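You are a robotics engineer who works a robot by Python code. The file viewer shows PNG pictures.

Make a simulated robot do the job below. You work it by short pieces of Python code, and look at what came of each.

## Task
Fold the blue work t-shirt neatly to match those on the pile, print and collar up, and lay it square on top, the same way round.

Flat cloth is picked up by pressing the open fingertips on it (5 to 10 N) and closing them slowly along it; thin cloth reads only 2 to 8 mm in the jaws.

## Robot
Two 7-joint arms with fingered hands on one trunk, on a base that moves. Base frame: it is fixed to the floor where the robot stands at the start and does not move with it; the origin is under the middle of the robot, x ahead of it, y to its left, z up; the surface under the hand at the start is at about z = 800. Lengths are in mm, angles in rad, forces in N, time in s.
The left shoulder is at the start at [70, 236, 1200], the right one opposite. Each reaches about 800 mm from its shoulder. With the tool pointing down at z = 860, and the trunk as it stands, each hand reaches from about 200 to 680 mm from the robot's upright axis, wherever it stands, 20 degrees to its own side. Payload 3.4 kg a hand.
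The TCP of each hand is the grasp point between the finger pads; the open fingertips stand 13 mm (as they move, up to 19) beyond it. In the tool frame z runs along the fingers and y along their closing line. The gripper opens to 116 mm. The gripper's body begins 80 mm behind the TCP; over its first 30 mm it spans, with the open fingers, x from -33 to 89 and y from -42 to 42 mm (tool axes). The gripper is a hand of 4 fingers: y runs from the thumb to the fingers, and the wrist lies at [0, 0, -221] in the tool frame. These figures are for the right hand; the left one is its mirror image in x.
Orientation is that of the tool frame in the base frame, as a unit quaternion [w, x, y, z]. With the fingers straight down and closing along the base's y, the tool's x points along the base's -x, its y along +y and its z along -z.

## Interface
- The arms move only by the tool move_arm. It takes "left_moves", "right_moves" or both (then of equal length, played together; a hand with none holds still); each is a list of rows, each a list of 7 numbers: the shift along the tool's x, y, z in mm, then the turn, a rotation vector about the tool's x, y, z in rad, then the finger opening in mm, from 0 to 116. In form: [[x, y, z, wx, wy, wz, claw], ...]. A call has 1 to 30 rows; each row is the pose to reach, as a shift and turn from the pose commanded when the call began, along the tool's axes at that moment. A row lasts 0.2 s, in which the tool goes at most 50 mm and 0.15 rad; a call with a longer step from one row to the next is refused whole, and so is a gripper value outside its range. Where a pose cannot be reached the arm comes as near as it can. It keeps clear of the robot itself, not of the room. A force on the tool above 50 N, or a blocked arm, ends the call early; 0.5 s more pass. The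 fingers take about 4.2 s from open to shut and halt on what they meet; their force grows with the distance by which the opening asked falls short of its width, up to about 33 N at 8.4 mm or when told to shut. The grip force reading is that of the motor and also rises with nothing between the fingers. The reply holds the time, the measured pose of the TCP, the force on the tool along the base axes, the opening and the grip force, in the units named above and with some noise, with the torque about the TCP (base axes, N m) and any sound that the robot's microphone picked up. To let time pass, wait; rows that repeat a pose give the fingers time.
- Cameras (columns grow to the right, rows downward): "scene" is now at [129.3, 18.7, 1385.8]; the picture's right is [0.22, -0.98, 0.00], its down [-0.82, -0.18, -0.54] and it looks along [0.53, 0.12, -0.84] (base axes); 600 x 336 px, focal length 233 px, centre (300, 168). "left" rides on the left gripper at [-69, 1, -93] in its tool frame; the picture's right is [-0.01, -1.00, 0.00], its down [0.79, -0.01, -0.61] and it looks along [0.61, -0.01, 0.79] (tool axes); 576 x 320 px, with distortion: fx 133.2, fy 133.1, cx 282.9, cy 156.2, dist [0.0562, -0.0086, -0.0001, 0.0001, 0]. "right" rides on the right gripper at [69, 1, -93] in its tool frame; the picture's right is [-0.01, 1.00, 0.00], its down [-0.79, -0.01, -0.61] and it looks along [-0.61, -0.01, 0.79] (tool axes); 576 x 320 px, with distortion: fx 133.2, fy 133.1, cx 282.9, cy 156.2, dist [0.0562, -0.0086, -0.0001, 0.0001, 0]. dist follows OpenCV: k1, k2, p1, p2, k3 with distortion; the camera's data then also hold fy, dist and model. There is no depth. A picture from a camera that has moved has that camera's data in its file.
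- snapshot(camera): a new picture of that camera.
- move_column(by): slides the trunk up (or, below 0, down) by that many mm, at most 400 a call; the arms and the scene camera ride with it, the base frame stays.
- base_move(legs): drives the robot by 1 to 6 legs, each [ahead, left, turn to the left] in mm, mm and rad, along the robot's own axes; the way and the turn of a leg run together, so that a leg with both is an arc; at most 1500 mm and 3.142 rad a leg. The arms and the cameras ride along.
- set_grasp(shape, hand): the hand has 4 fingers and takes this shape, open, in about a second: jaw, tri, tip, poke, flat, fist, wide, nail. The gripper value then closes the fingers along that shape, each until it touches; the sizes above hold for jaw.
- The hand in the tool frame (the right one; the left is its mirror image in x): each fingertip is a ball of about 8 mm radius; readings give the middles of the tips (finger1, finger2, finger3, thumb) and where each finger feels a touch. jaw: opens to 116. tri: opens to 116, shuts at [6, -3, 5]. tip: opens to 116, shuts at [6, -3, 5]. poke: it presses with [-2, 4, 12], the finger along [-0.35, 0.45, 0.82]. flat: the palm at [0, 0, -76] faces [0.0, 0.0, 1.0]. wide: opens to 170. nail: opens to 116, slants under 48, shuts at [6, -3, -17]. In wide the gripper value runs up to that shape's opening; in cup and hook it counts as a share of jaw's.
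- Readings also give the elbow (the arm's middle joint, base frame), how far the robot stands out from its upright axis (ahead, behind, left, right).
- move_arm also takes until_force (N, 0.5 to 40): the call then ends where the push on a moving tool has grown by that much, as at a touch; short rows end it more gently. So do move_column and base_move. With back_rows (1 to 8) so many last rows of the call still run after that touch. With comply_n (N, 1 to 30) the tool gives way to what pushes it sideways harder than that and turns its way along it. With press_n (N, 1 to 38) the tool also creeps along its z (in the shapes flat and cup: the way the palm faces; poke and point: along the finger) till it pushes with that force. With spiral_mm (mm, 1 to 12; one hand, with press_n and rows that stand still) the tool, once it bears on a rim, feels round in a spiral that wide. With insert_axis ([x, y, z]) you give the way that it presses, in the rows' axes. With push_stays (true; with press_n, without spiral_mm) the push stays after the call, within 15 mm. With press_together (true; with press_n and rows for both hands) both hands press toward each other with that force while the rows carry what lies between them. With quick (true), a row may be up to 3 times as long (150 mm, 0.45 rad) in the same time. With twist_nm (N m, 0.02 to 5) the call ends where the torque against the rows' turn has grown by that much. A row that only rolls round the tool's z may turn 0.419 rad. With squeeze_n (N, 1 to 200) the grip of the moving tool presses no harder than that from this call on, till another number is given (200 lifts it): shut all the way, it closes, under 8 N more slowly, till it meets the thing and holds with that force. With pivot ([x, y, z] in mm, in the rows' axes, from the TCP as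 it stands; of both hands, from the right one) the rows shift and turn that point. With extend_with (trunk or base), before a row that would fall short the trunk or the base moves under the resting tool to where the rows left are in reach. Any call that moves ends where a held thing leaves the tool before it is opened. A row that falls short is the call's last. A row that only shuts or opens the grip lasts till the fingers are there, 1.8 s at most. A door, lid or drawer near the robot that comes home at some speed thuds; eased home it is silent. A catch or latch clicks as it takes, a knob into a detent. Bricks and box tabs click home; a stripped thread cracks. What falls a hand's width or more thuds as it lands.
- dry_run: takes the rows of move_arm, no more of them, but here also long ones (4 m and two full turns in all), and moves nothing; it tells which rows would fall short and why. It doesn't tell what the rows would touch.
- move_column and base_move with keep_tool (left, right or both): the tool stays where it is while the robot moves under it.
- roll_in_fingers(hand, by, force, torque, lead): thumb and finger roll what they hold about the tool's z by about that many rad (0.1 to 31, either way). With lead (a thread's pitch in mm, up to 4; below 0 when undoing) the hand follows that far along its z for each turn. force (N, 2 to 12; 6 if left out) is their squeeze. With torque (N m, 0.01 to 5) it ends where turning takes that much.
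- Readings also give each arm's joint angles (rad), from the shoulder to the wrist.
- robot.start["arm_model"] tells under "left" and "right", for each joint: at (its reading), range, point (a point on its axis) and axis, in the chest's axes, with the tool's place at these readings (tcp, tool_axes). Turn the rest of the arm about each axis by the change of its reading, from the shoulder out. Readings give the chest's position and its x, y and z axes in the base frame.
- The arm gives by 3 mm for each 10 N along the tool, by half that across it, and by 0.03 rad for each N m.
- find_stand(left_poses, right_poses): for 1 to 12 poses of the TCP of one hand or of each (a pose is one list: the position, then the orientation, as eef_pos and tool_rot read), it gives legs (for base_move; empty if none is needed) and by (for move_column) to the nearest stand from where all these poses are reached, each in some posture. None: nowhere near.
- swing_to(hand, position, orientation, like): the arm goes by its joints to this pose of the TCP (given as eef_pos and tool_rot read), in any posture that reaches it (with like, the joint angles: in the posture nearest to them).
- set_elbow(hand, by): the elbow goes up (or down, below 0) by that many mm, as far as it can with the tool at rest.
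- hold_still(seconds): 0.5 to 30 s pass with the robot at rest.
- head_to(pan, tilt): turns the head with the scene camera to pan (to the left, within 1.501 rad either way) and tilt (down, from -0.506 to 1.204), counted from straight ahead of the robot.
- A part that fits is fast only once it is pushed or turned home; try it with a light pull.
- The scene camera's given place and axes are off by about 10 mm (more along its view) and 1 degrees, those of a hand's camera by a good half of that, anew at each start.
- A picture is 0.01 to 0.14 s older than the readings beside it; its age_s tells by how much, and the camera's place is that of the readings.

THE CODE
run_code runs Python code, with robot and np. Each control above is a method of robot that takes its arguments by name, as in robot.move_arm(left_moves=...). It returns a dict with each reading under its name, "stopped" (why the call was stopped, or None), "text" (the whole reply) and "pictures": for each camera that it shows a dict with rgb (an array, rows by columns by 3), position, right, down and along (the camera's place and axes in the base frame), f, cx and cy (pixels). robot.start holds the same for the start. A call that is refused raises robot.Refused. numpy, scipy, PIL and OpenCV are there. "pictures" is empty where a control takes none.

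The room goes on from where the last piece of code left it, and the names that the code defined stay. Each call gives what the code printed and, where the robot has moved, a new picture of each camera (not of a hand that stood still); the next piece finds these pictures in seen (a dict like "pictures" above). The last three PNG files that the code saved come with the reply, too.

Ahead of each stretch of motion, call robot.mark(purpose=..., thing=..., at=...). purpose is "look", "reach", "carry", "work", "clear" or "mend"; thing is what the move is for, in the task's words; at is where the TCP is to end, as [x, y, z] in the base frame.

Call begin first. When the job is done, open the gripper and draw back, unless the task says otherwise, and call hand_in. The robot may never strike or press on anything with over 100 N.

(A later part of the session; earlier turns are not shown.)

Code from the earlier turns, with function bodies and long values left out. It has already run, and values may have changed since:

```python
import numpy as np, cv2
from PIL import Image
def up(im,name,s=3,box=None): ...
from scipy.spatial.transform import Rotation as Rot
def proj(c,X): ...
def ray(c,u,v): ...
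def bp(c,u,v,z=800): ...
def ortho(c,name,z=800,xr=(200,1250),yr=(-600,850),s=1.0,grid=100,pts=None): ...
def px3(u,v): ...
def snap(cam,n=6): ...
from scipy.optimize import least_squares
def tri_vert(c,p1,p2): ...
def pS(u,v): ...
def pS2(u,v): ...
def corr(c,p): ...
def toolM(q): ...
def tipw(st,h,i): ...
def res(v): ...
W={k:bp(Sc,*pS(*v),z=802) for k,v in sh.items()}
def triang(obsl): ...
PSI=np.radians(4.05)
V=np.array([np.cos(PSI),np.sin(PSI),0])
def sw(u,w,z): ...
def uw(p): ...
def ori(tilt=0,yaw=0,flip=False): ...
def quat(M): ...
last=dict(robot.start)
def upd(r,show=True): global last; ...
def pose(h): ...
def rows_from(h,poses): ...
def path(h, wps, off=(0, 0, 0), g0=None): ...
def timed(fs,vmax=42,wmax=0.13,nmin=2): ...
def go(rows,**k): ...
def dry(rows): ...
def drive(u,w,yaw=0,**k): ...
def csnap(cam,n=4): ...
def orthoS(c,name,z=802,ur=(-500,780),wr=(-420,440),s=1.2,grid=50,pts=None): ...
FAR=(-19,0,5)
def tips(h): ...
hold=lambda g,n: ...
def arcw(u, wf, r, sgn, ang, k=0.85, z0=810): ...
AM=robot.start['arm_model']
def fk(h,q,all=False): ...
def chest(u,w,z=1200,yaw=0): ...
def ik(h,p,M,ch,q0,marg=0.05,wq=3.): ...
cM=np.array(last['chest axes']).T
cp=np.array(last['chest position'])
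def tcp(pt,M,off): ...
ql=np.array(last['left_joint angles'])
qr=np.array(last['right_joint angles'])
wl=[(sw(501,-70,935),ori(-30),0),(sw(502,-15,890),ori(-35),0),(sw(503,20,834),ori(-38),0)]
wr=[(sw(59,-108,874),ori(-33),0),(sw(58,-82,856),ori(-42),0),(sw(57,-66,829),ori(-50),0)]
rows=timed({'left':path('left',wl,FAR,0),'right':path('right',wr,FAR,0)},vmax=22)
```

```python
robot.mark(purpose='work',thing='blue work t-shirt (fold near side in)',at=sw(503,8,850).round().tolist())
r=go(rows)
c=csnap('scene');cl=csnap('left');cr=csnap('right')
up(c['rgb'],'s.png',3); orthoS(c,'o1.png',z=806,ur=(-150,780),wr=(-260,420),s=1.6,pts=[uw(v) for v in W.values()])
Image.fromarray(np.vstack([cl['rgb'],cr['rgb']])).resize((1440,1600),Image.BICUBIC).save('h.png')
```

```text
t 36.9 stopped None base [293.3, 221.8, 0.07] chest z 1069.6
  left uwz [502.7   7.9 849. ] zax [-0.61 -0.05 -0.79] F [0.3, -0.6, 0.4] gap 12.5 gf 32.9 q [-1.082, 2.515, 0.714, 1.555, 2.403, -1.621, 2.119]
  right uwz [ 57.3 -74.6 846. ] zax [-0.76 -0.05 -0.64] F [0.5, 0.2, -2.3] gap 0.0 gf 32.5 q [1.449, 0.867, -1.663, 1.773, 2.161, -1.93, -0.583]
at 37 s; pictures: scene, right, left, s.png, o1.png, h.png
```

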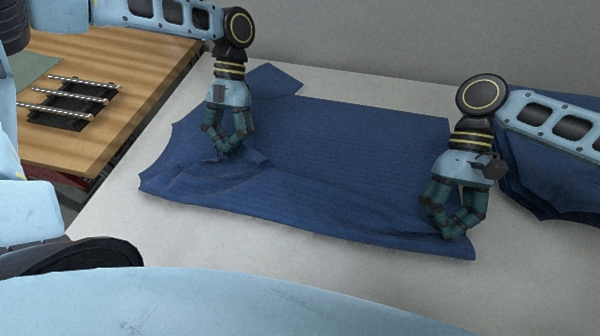

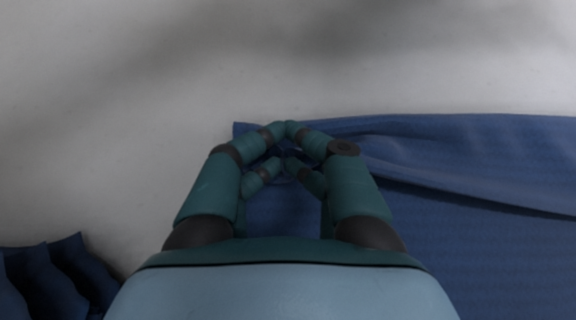

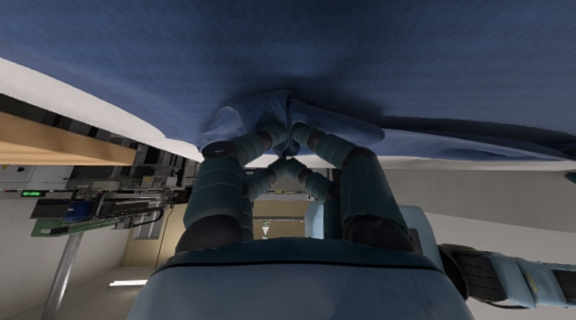

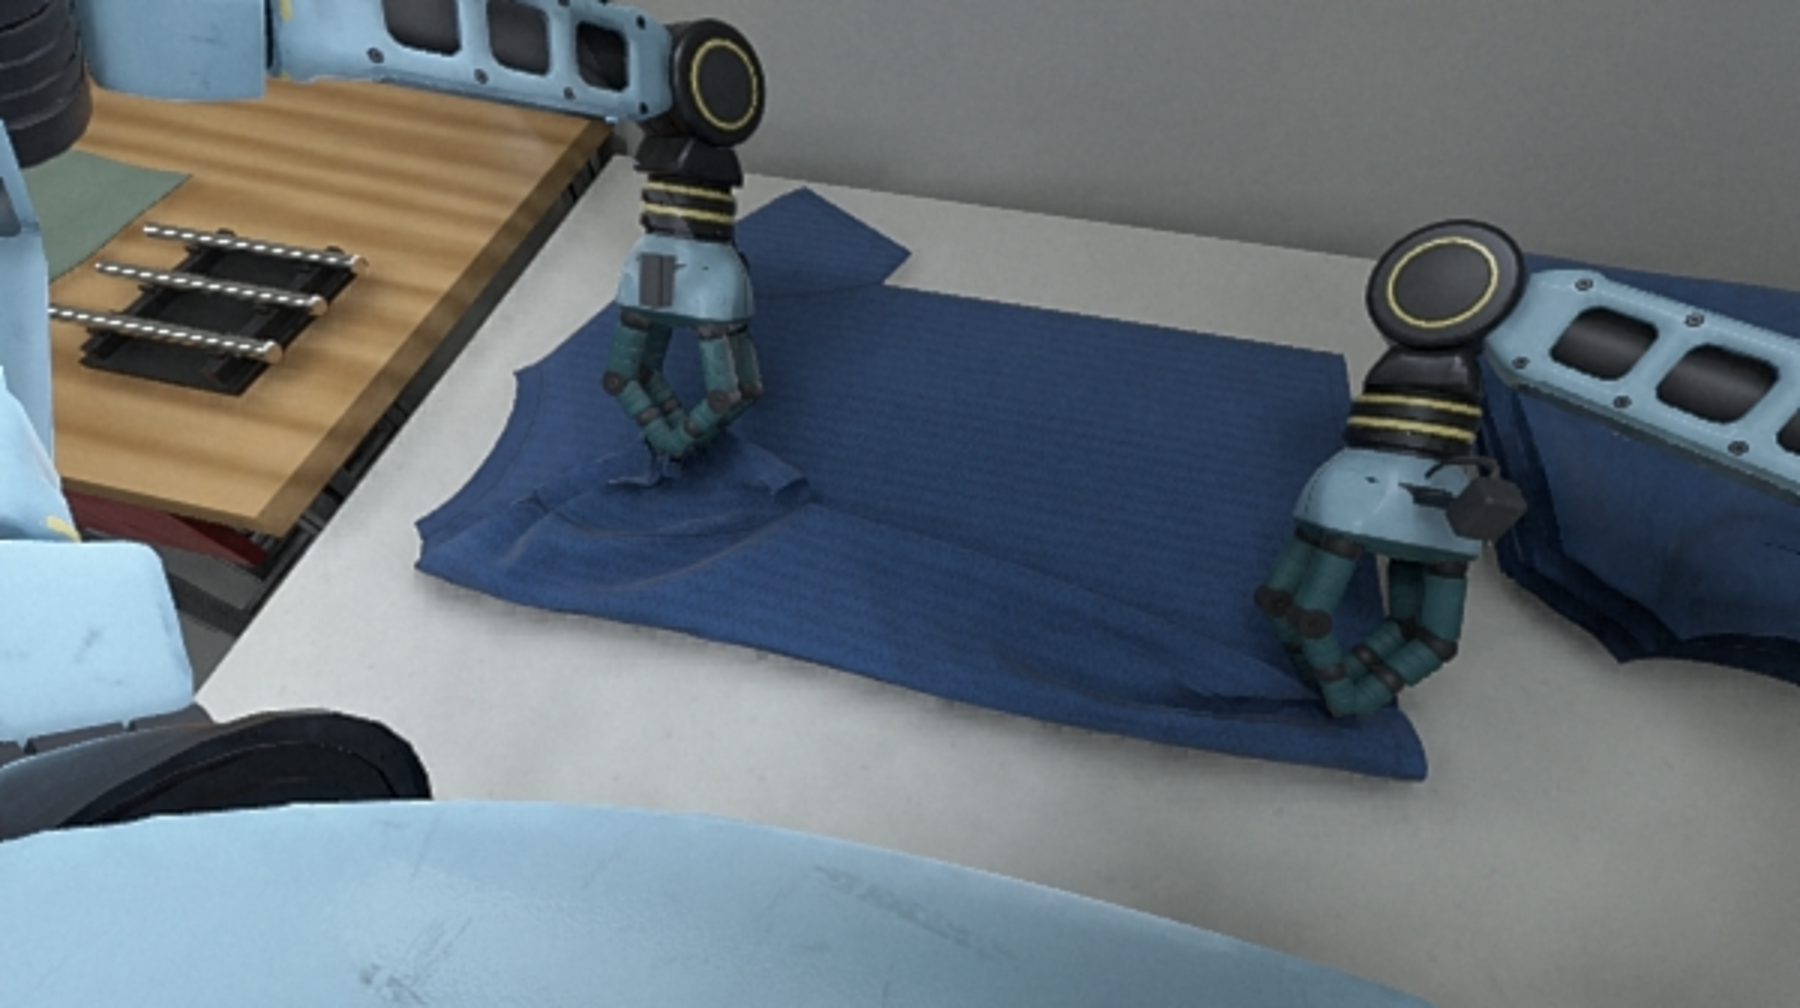

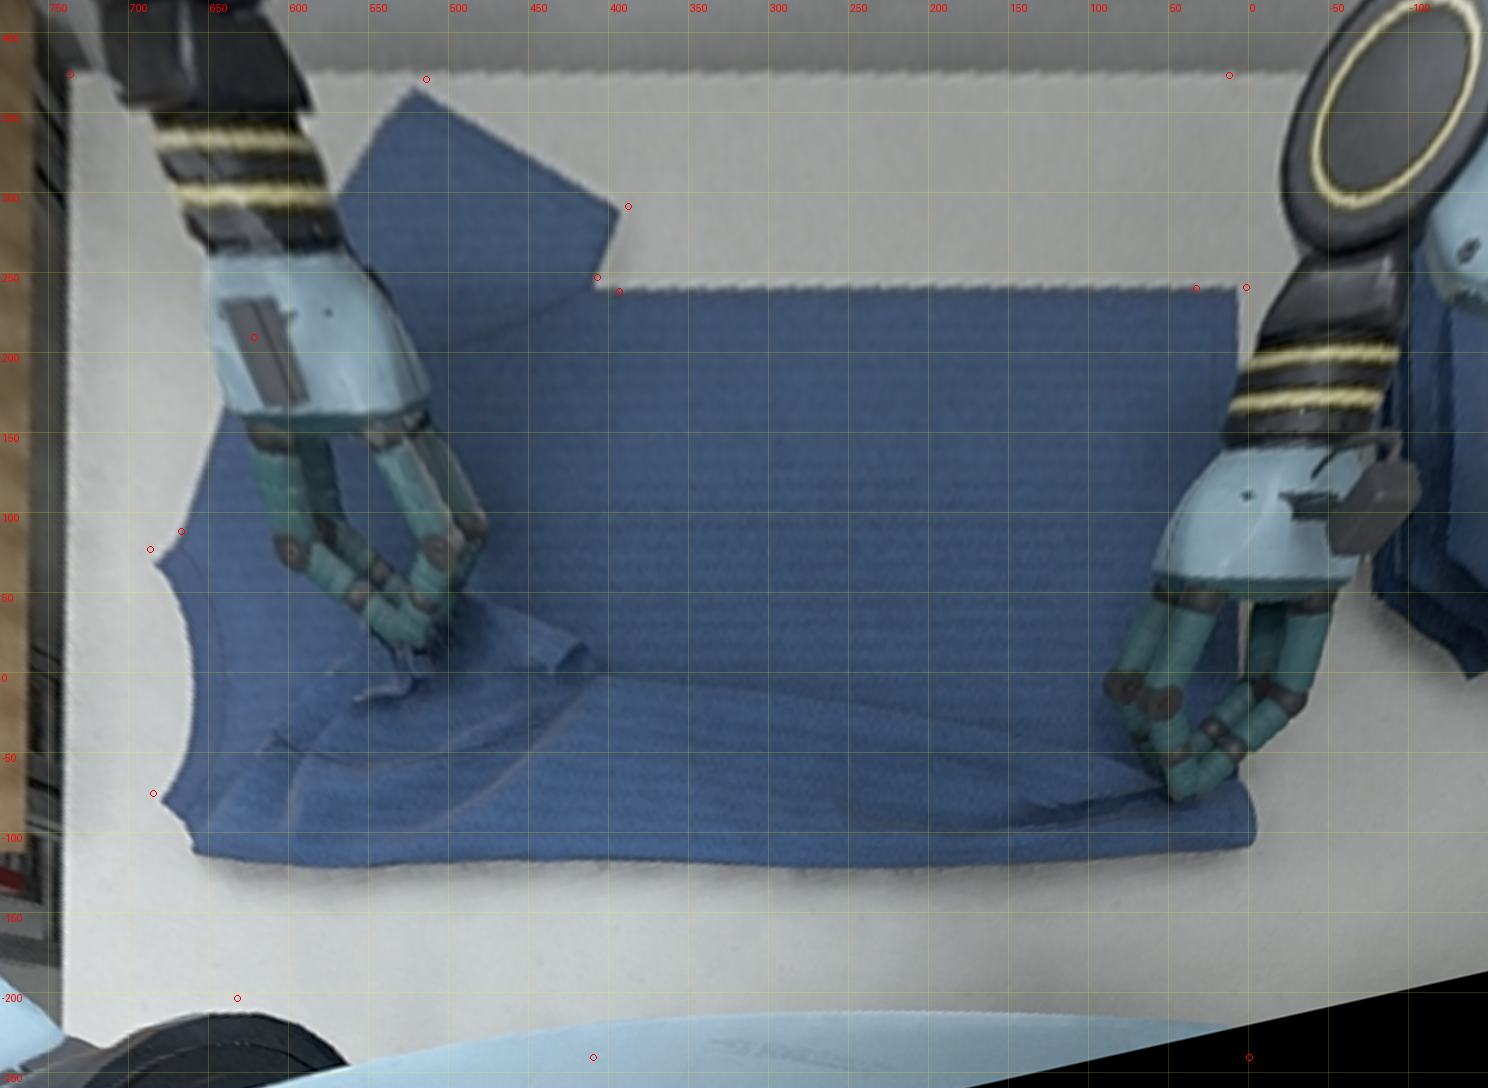

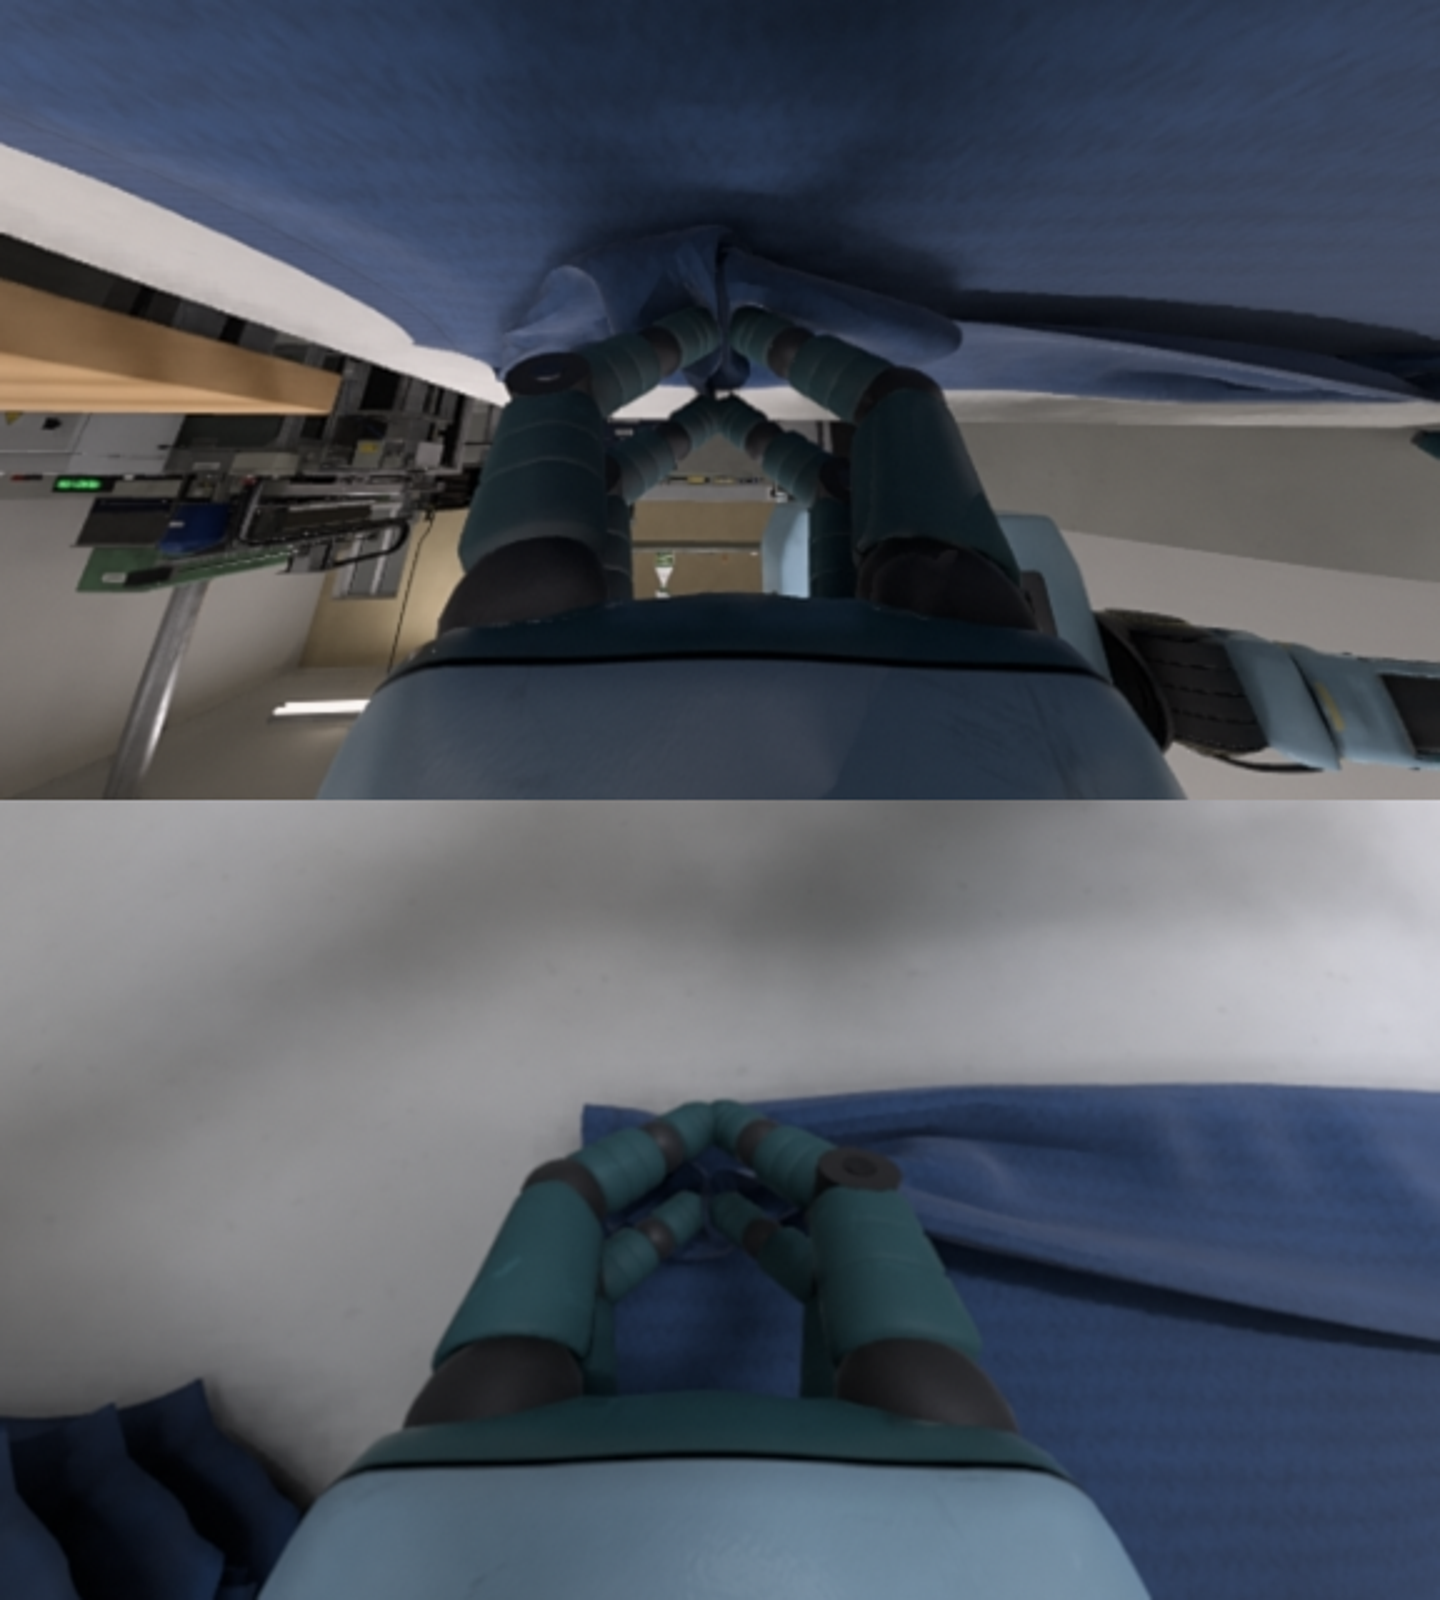

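```python
robot.mark(purpose='mend',thing='blue work t-shirt (set near fold to pile width)',at=sw(503,-30,848).round().tolist())
wl=[(sw(503,-15,876),ori(-38),0),(sw(503,-62,888),ori(-38),0),(sw(503,-40,860),ori(-40),0),(sw(503,-18,834),ori(-42),0)]
wr=[(sw(57,-88,843),ori(-52),0),(sw(57,-118,848),ori(-55),0),(sw(57,-112,840),ori(-58),0),(sw(57,-102,832),ori(-60),0)]
rows=timed({'left':path('left',wl,FAR,0),'right':path('right',wr,FAR,0)},vmax=20); t=robot.dry_run(**rows)['text'].split('\n')[0]; print(t)
def look(z=806,ur=(-150,780),wr=(-260,420),s=1.6,hands=True,pts=None):
    global c,cl,cr
    c=csnap('scene'); up(c['rgb'],'s.png',3); orthoS(c,'o1.png',z=z,ur=ur,wr=wr,s=s,pts=pts)
    if hands:
        cl=csnap('left');cr=csnap('right')
        Image.fromarray(np.vstack([cl['rgb'],cr['rgb']])).resize((1152,1280),Image.BICUBIC).save('h.png')
if t.startswith('every'):
    r=go(rows); look()
```

```text
every row is in reach
t 39.6 stopped None base [293.3, 221.8, 0.07] chest z 1070.2
  left uwz [503.1 -28.4 850.2] zax [-0.67 -0.04 -0.74] F [0.3, -0.6, 0.5] gap 12.5 gf 33.4 q [-1.058, 2.466, 0.693, 1.674, 2.419, -1.63, 2.162]
  right uwz [  57.4 -106.6  850.8] zax [-0.86 -0.06 -0.5 ] F [1.1, 0.0, -2.5] gap 0.0 gf 32.7 q [1.388, 0.873, -1.676, 1.787, 2.262, -1.977, -0.534]
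at 40 s; pictures: scene, right, left, s.png, o1.png, h.png
```

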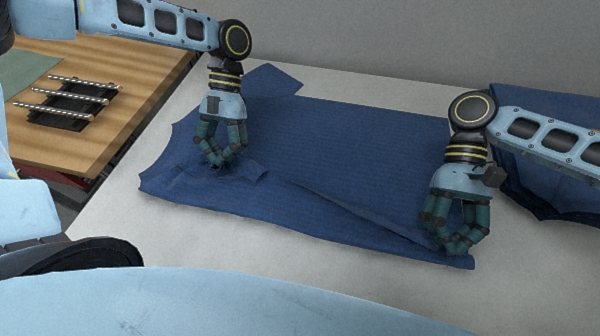

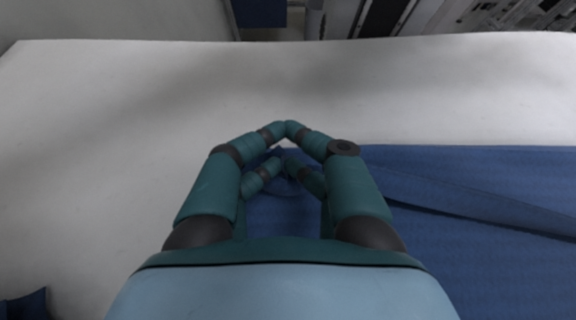

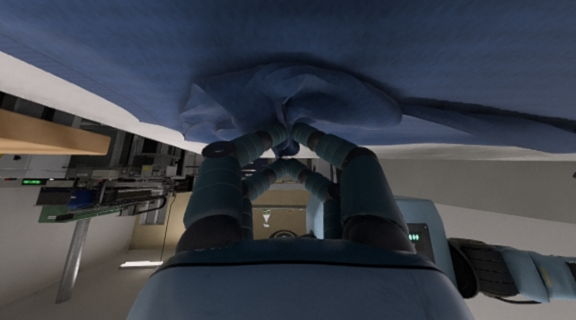

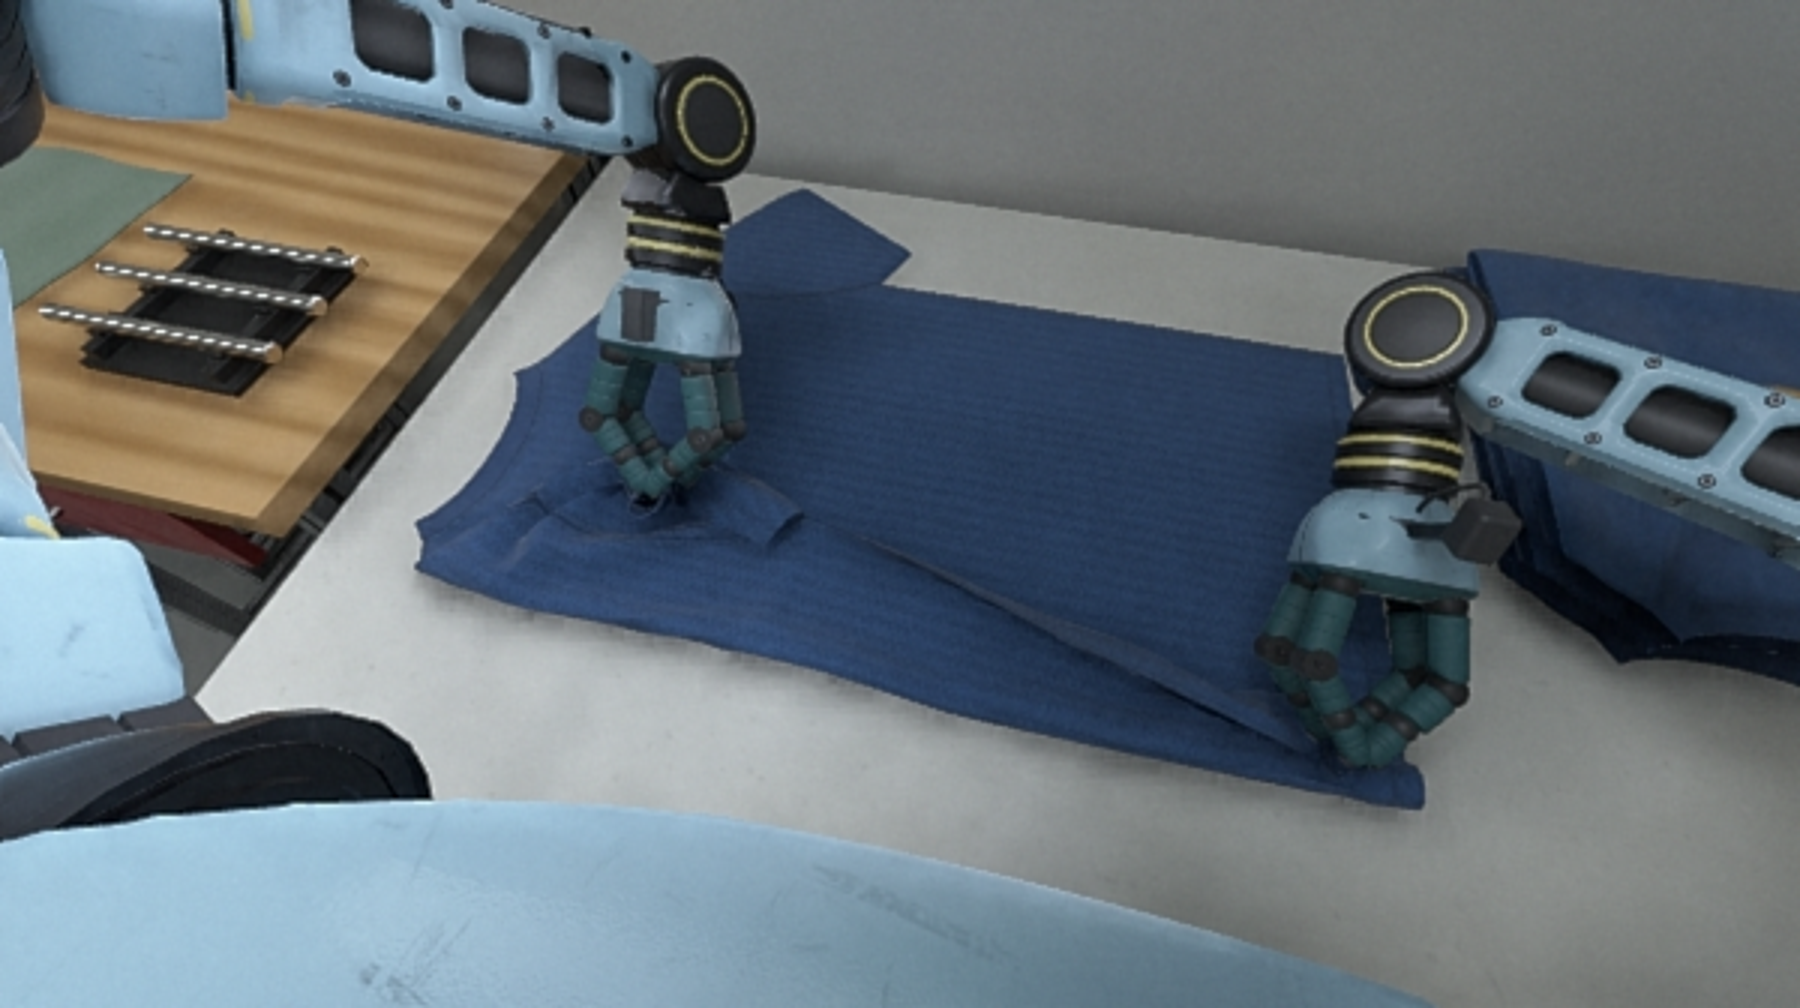

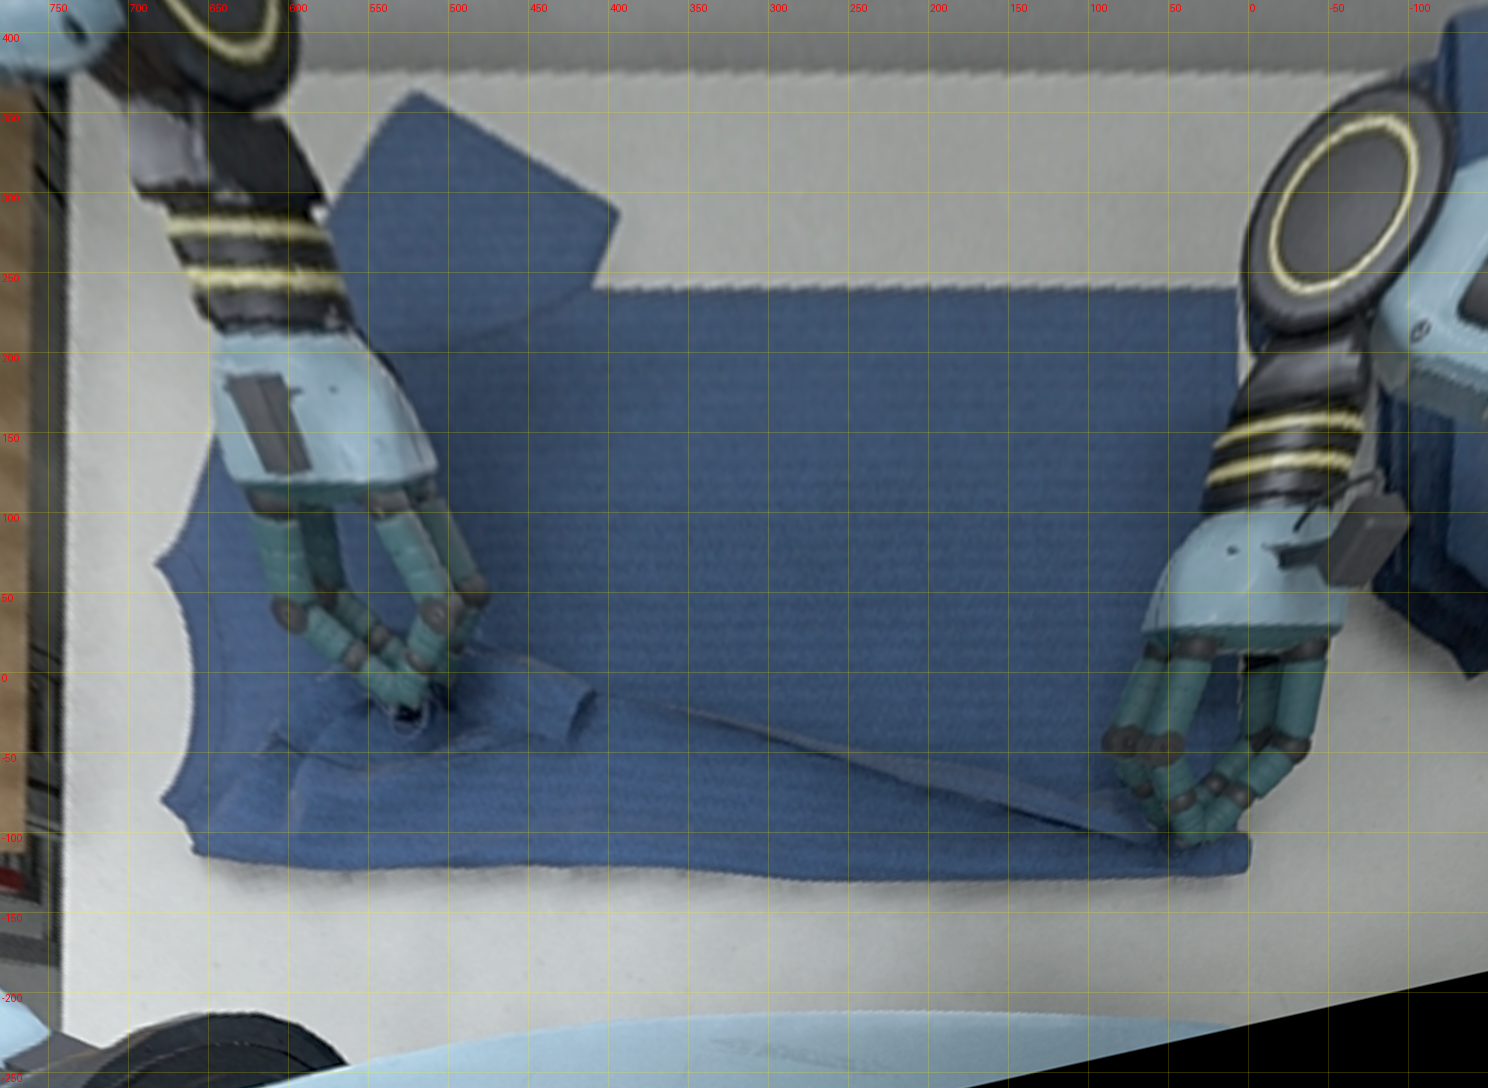

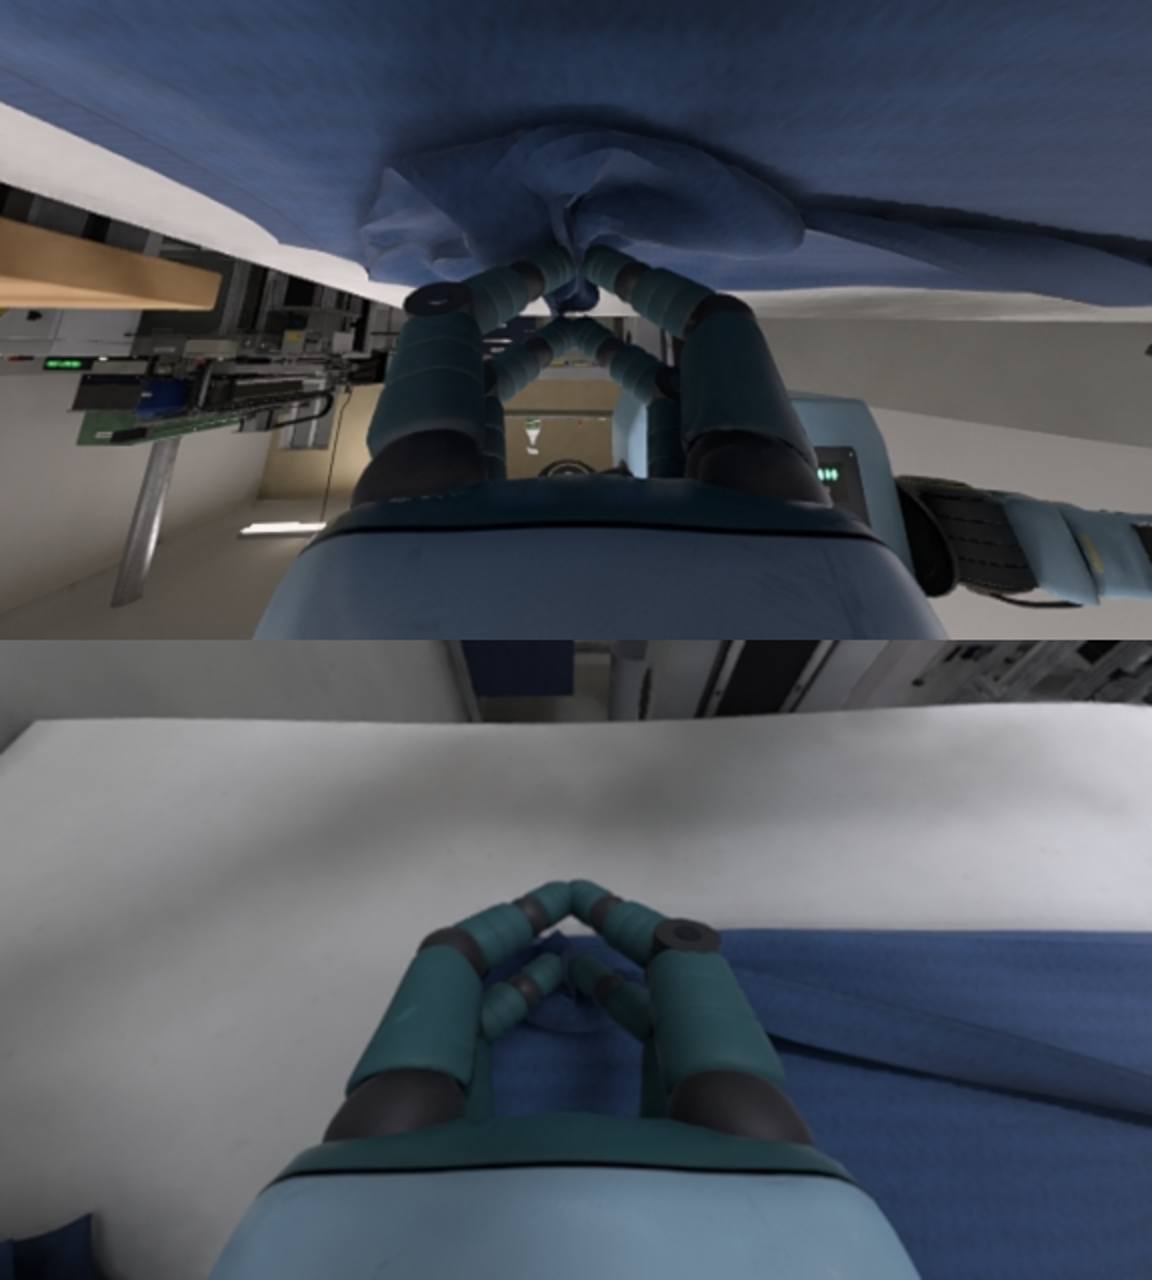

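```python
c2=dict(c); c2['position']=c['position']+[0,0,130]
for p in [(500,682),(560,716),(650,718),(900,787),(1090,828),(1240,840)]:
    print(p,uw(bp(c2,*px3(*p),z=806)).round(),uw(bp(c2,*px3(*p),z=830)).round())
up(c['rgb'],'s.png',9,(130,130,310,230));up(c['rgb'],'s2.png',9,(310,170,490,280))
```

```text
(500, 682) [ 642. -150.  806.] [ 627. -154.  830.]
(560, 716) [ 581. -164.  806.] [ 568. -168.  830.]
(650, 718) [ 510. -150.  806.] [ 500. -154.  830.]
(900, 787) [ 303. -157.  806.] [ 302. -161.  830.]
(1090, 828) [ 160. -154.  806.] [ 165. -158.  830.]
(1240, 840) [  52. -138.  806.] [  61. -143.  830.]
at 40 s; pictures: s.png, s2.png
```

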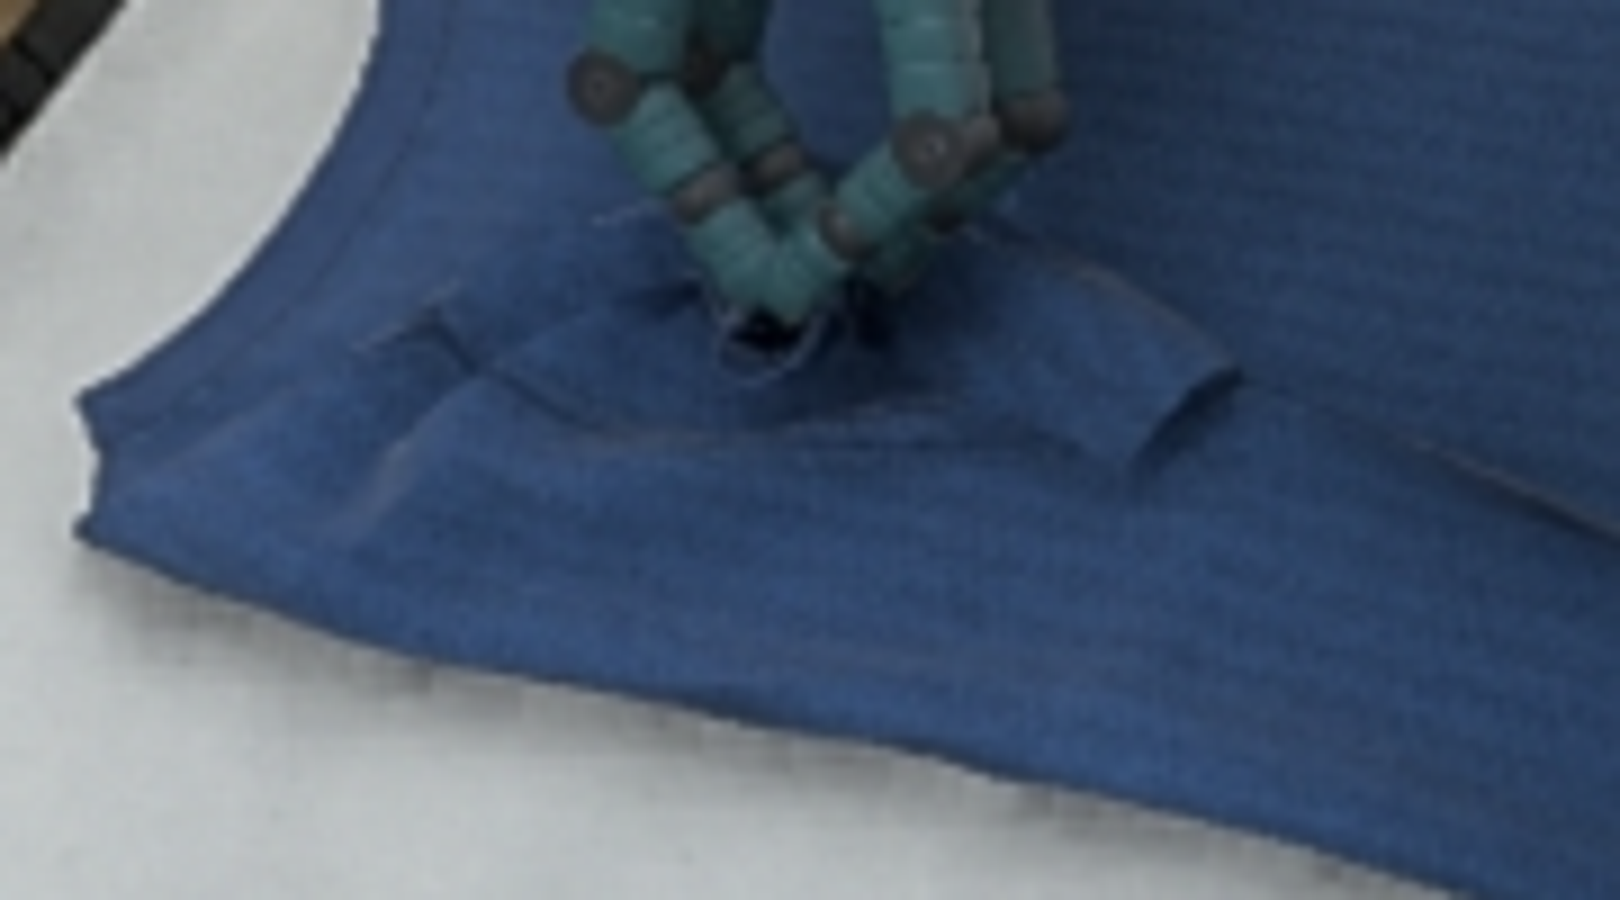

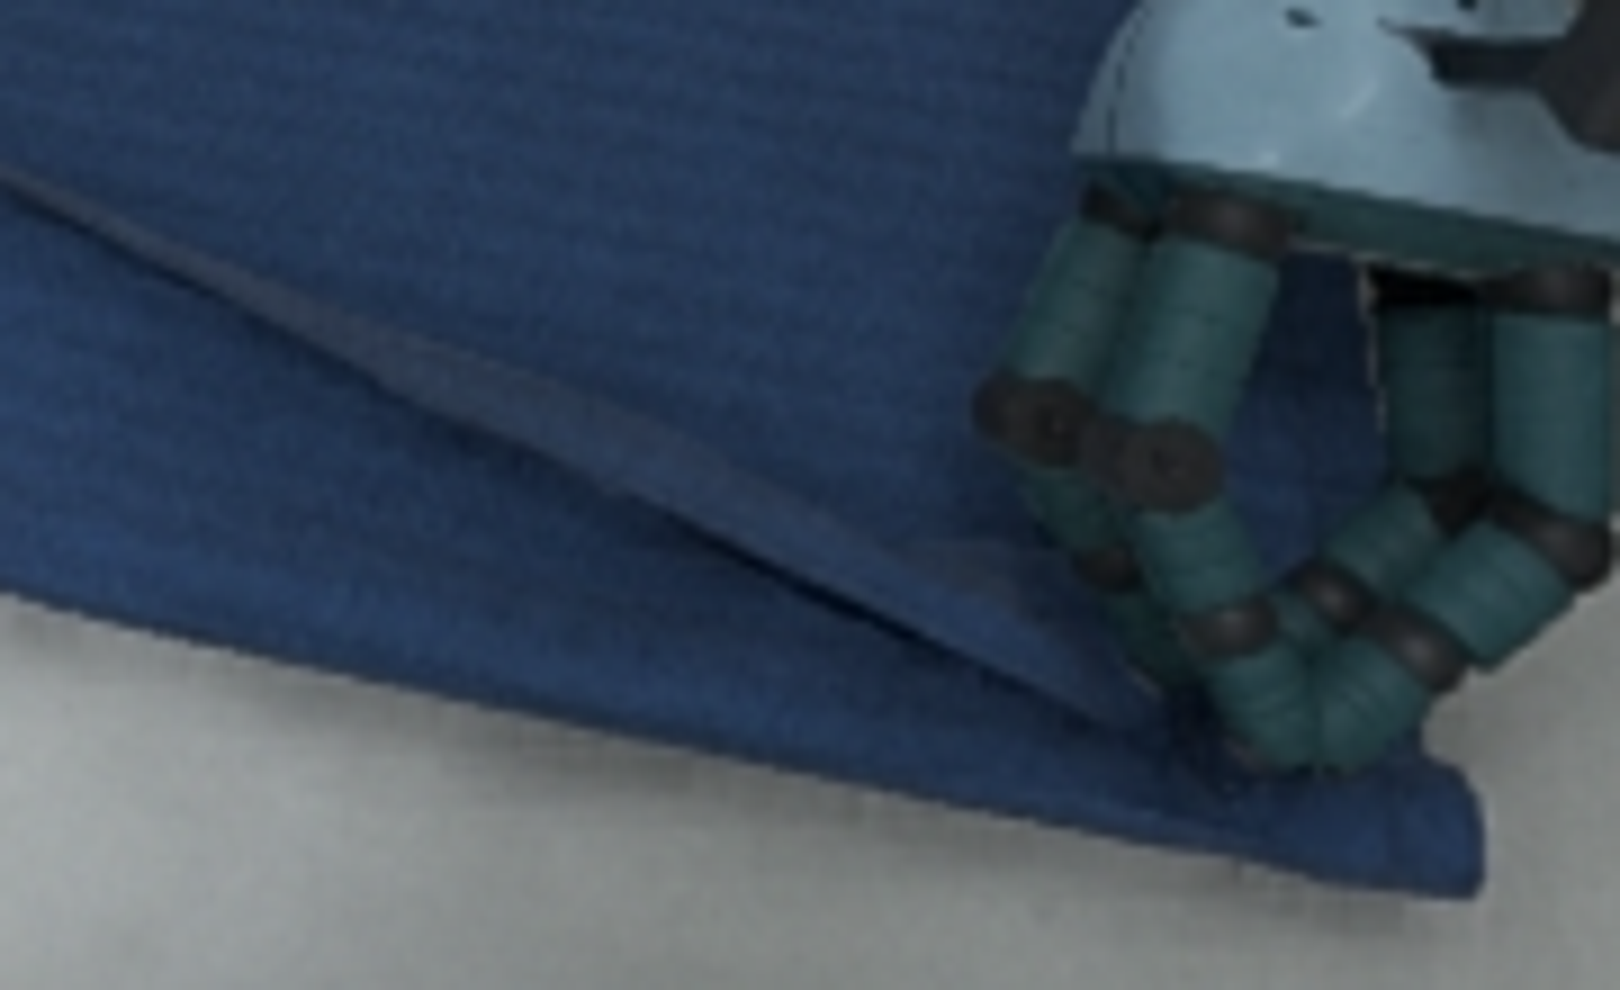

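```python
def dry1(rows): return robot.dry_run(**rows)['text'].split('\n')[0][:170]
for tl,tr,zl in [(-70,-70,872),(-62,-65,862),(-55,-60,852)]:
    wl=[(sw(503,-70,905),ori(-42),0),(sw(503,-135,945),ori(-44),0),(sw(503,-75,915),ori((tl-44)/2),0),(sw(503,-20,zl),ori(tl),0)]
    wr=[(sw(57,-115,850),ori(-58),0),(sw(57,-135,866),ori(-56),0),(sw(57,-112,858),ori((tr-56)/2),0),(sw(57,-90,838),ori(tr),0)]
    print(tl,dry1(timed({'left':path('left',wl,FAR,0)},vmax=25)),'|',tr,dry1(timed({'right':path('right',wr,FAR,0)},vmax=25)))
```

```text
-70 left hand would fall short: row 14, 15 (row 14: joint 1, 2, 6 at its end (1 is at the shoulder); short by 19.0 mm and 0.052 rad; the last pose is in reach with the trunk  | -70 every row is in reach
-62 left hand would fall short: row 14, 15 (row 14: joint 1, 2 at its end (1 is at the shoulder); short by 7.0 mm and 0.017 rad; another posture of the arm reaches the last p | -65 every row is in reach
-55 every row is in reach | -60 every row is in reach
at 40 s; pictures: scene
```

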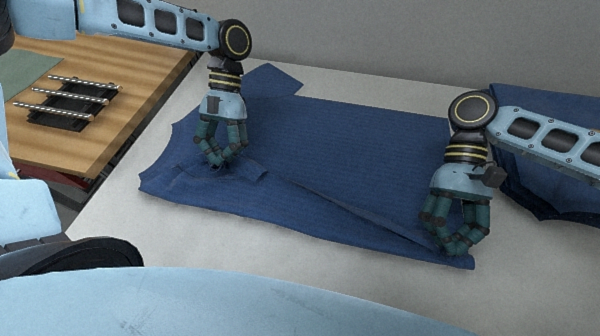

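```python
robot.mark(purpose='mend',thing='blue work t-shirt (set near fold to pile width)',at=sw(503,-27,870).round().tolist())
wl=[(sw(503,-70,905),ori(-42),0),(sw(503,-140,947),ori(-44),0),(sw(503,-78,912),ori(-50),0),(sw(503,-22,852),ori(-55),0)]
wr=[(sw(56,-115,850),ori(-58),0),(sw(55,-135,866),ori(-58),0),(sw(55,-112,856),ori(-64),0),(sw(55,-92,836),ori(-70),0)]
rows=timed({'left':path('left',wl,FAR,0),'right':path('right',wr,FAR,0)},vmax=23); t=dry1(rows); print(t)
if t.startswith('every'):
    r=go(rows); look()
```

```text
every row is in reach
t 43.3 stopped None base [293.3, 221.8, 0.07] chest z 1069.9
  left uwz [502.3 -29.1 870.1] zax [-0.82 -0.06 -0.57] F [0.4, -0.7, 0.9] gap 12.5 gf 32.6 q [-1.155, 2.552, 0.707, 1.491, 2.546, -1.841, 2.115]
  right uwz [ 54.8 -93.7 855.6] zax [-0.94 -0.06 -0.34] F [1.2, -0.4, -2.3] gap 0.0 gf 32.4 q [1.541, 0.75, -1.955, 1.604, 2.447, -2.005, -0.688]
at 43 s; pictures: scene, right, left, s.png, o1.png, h.png
```

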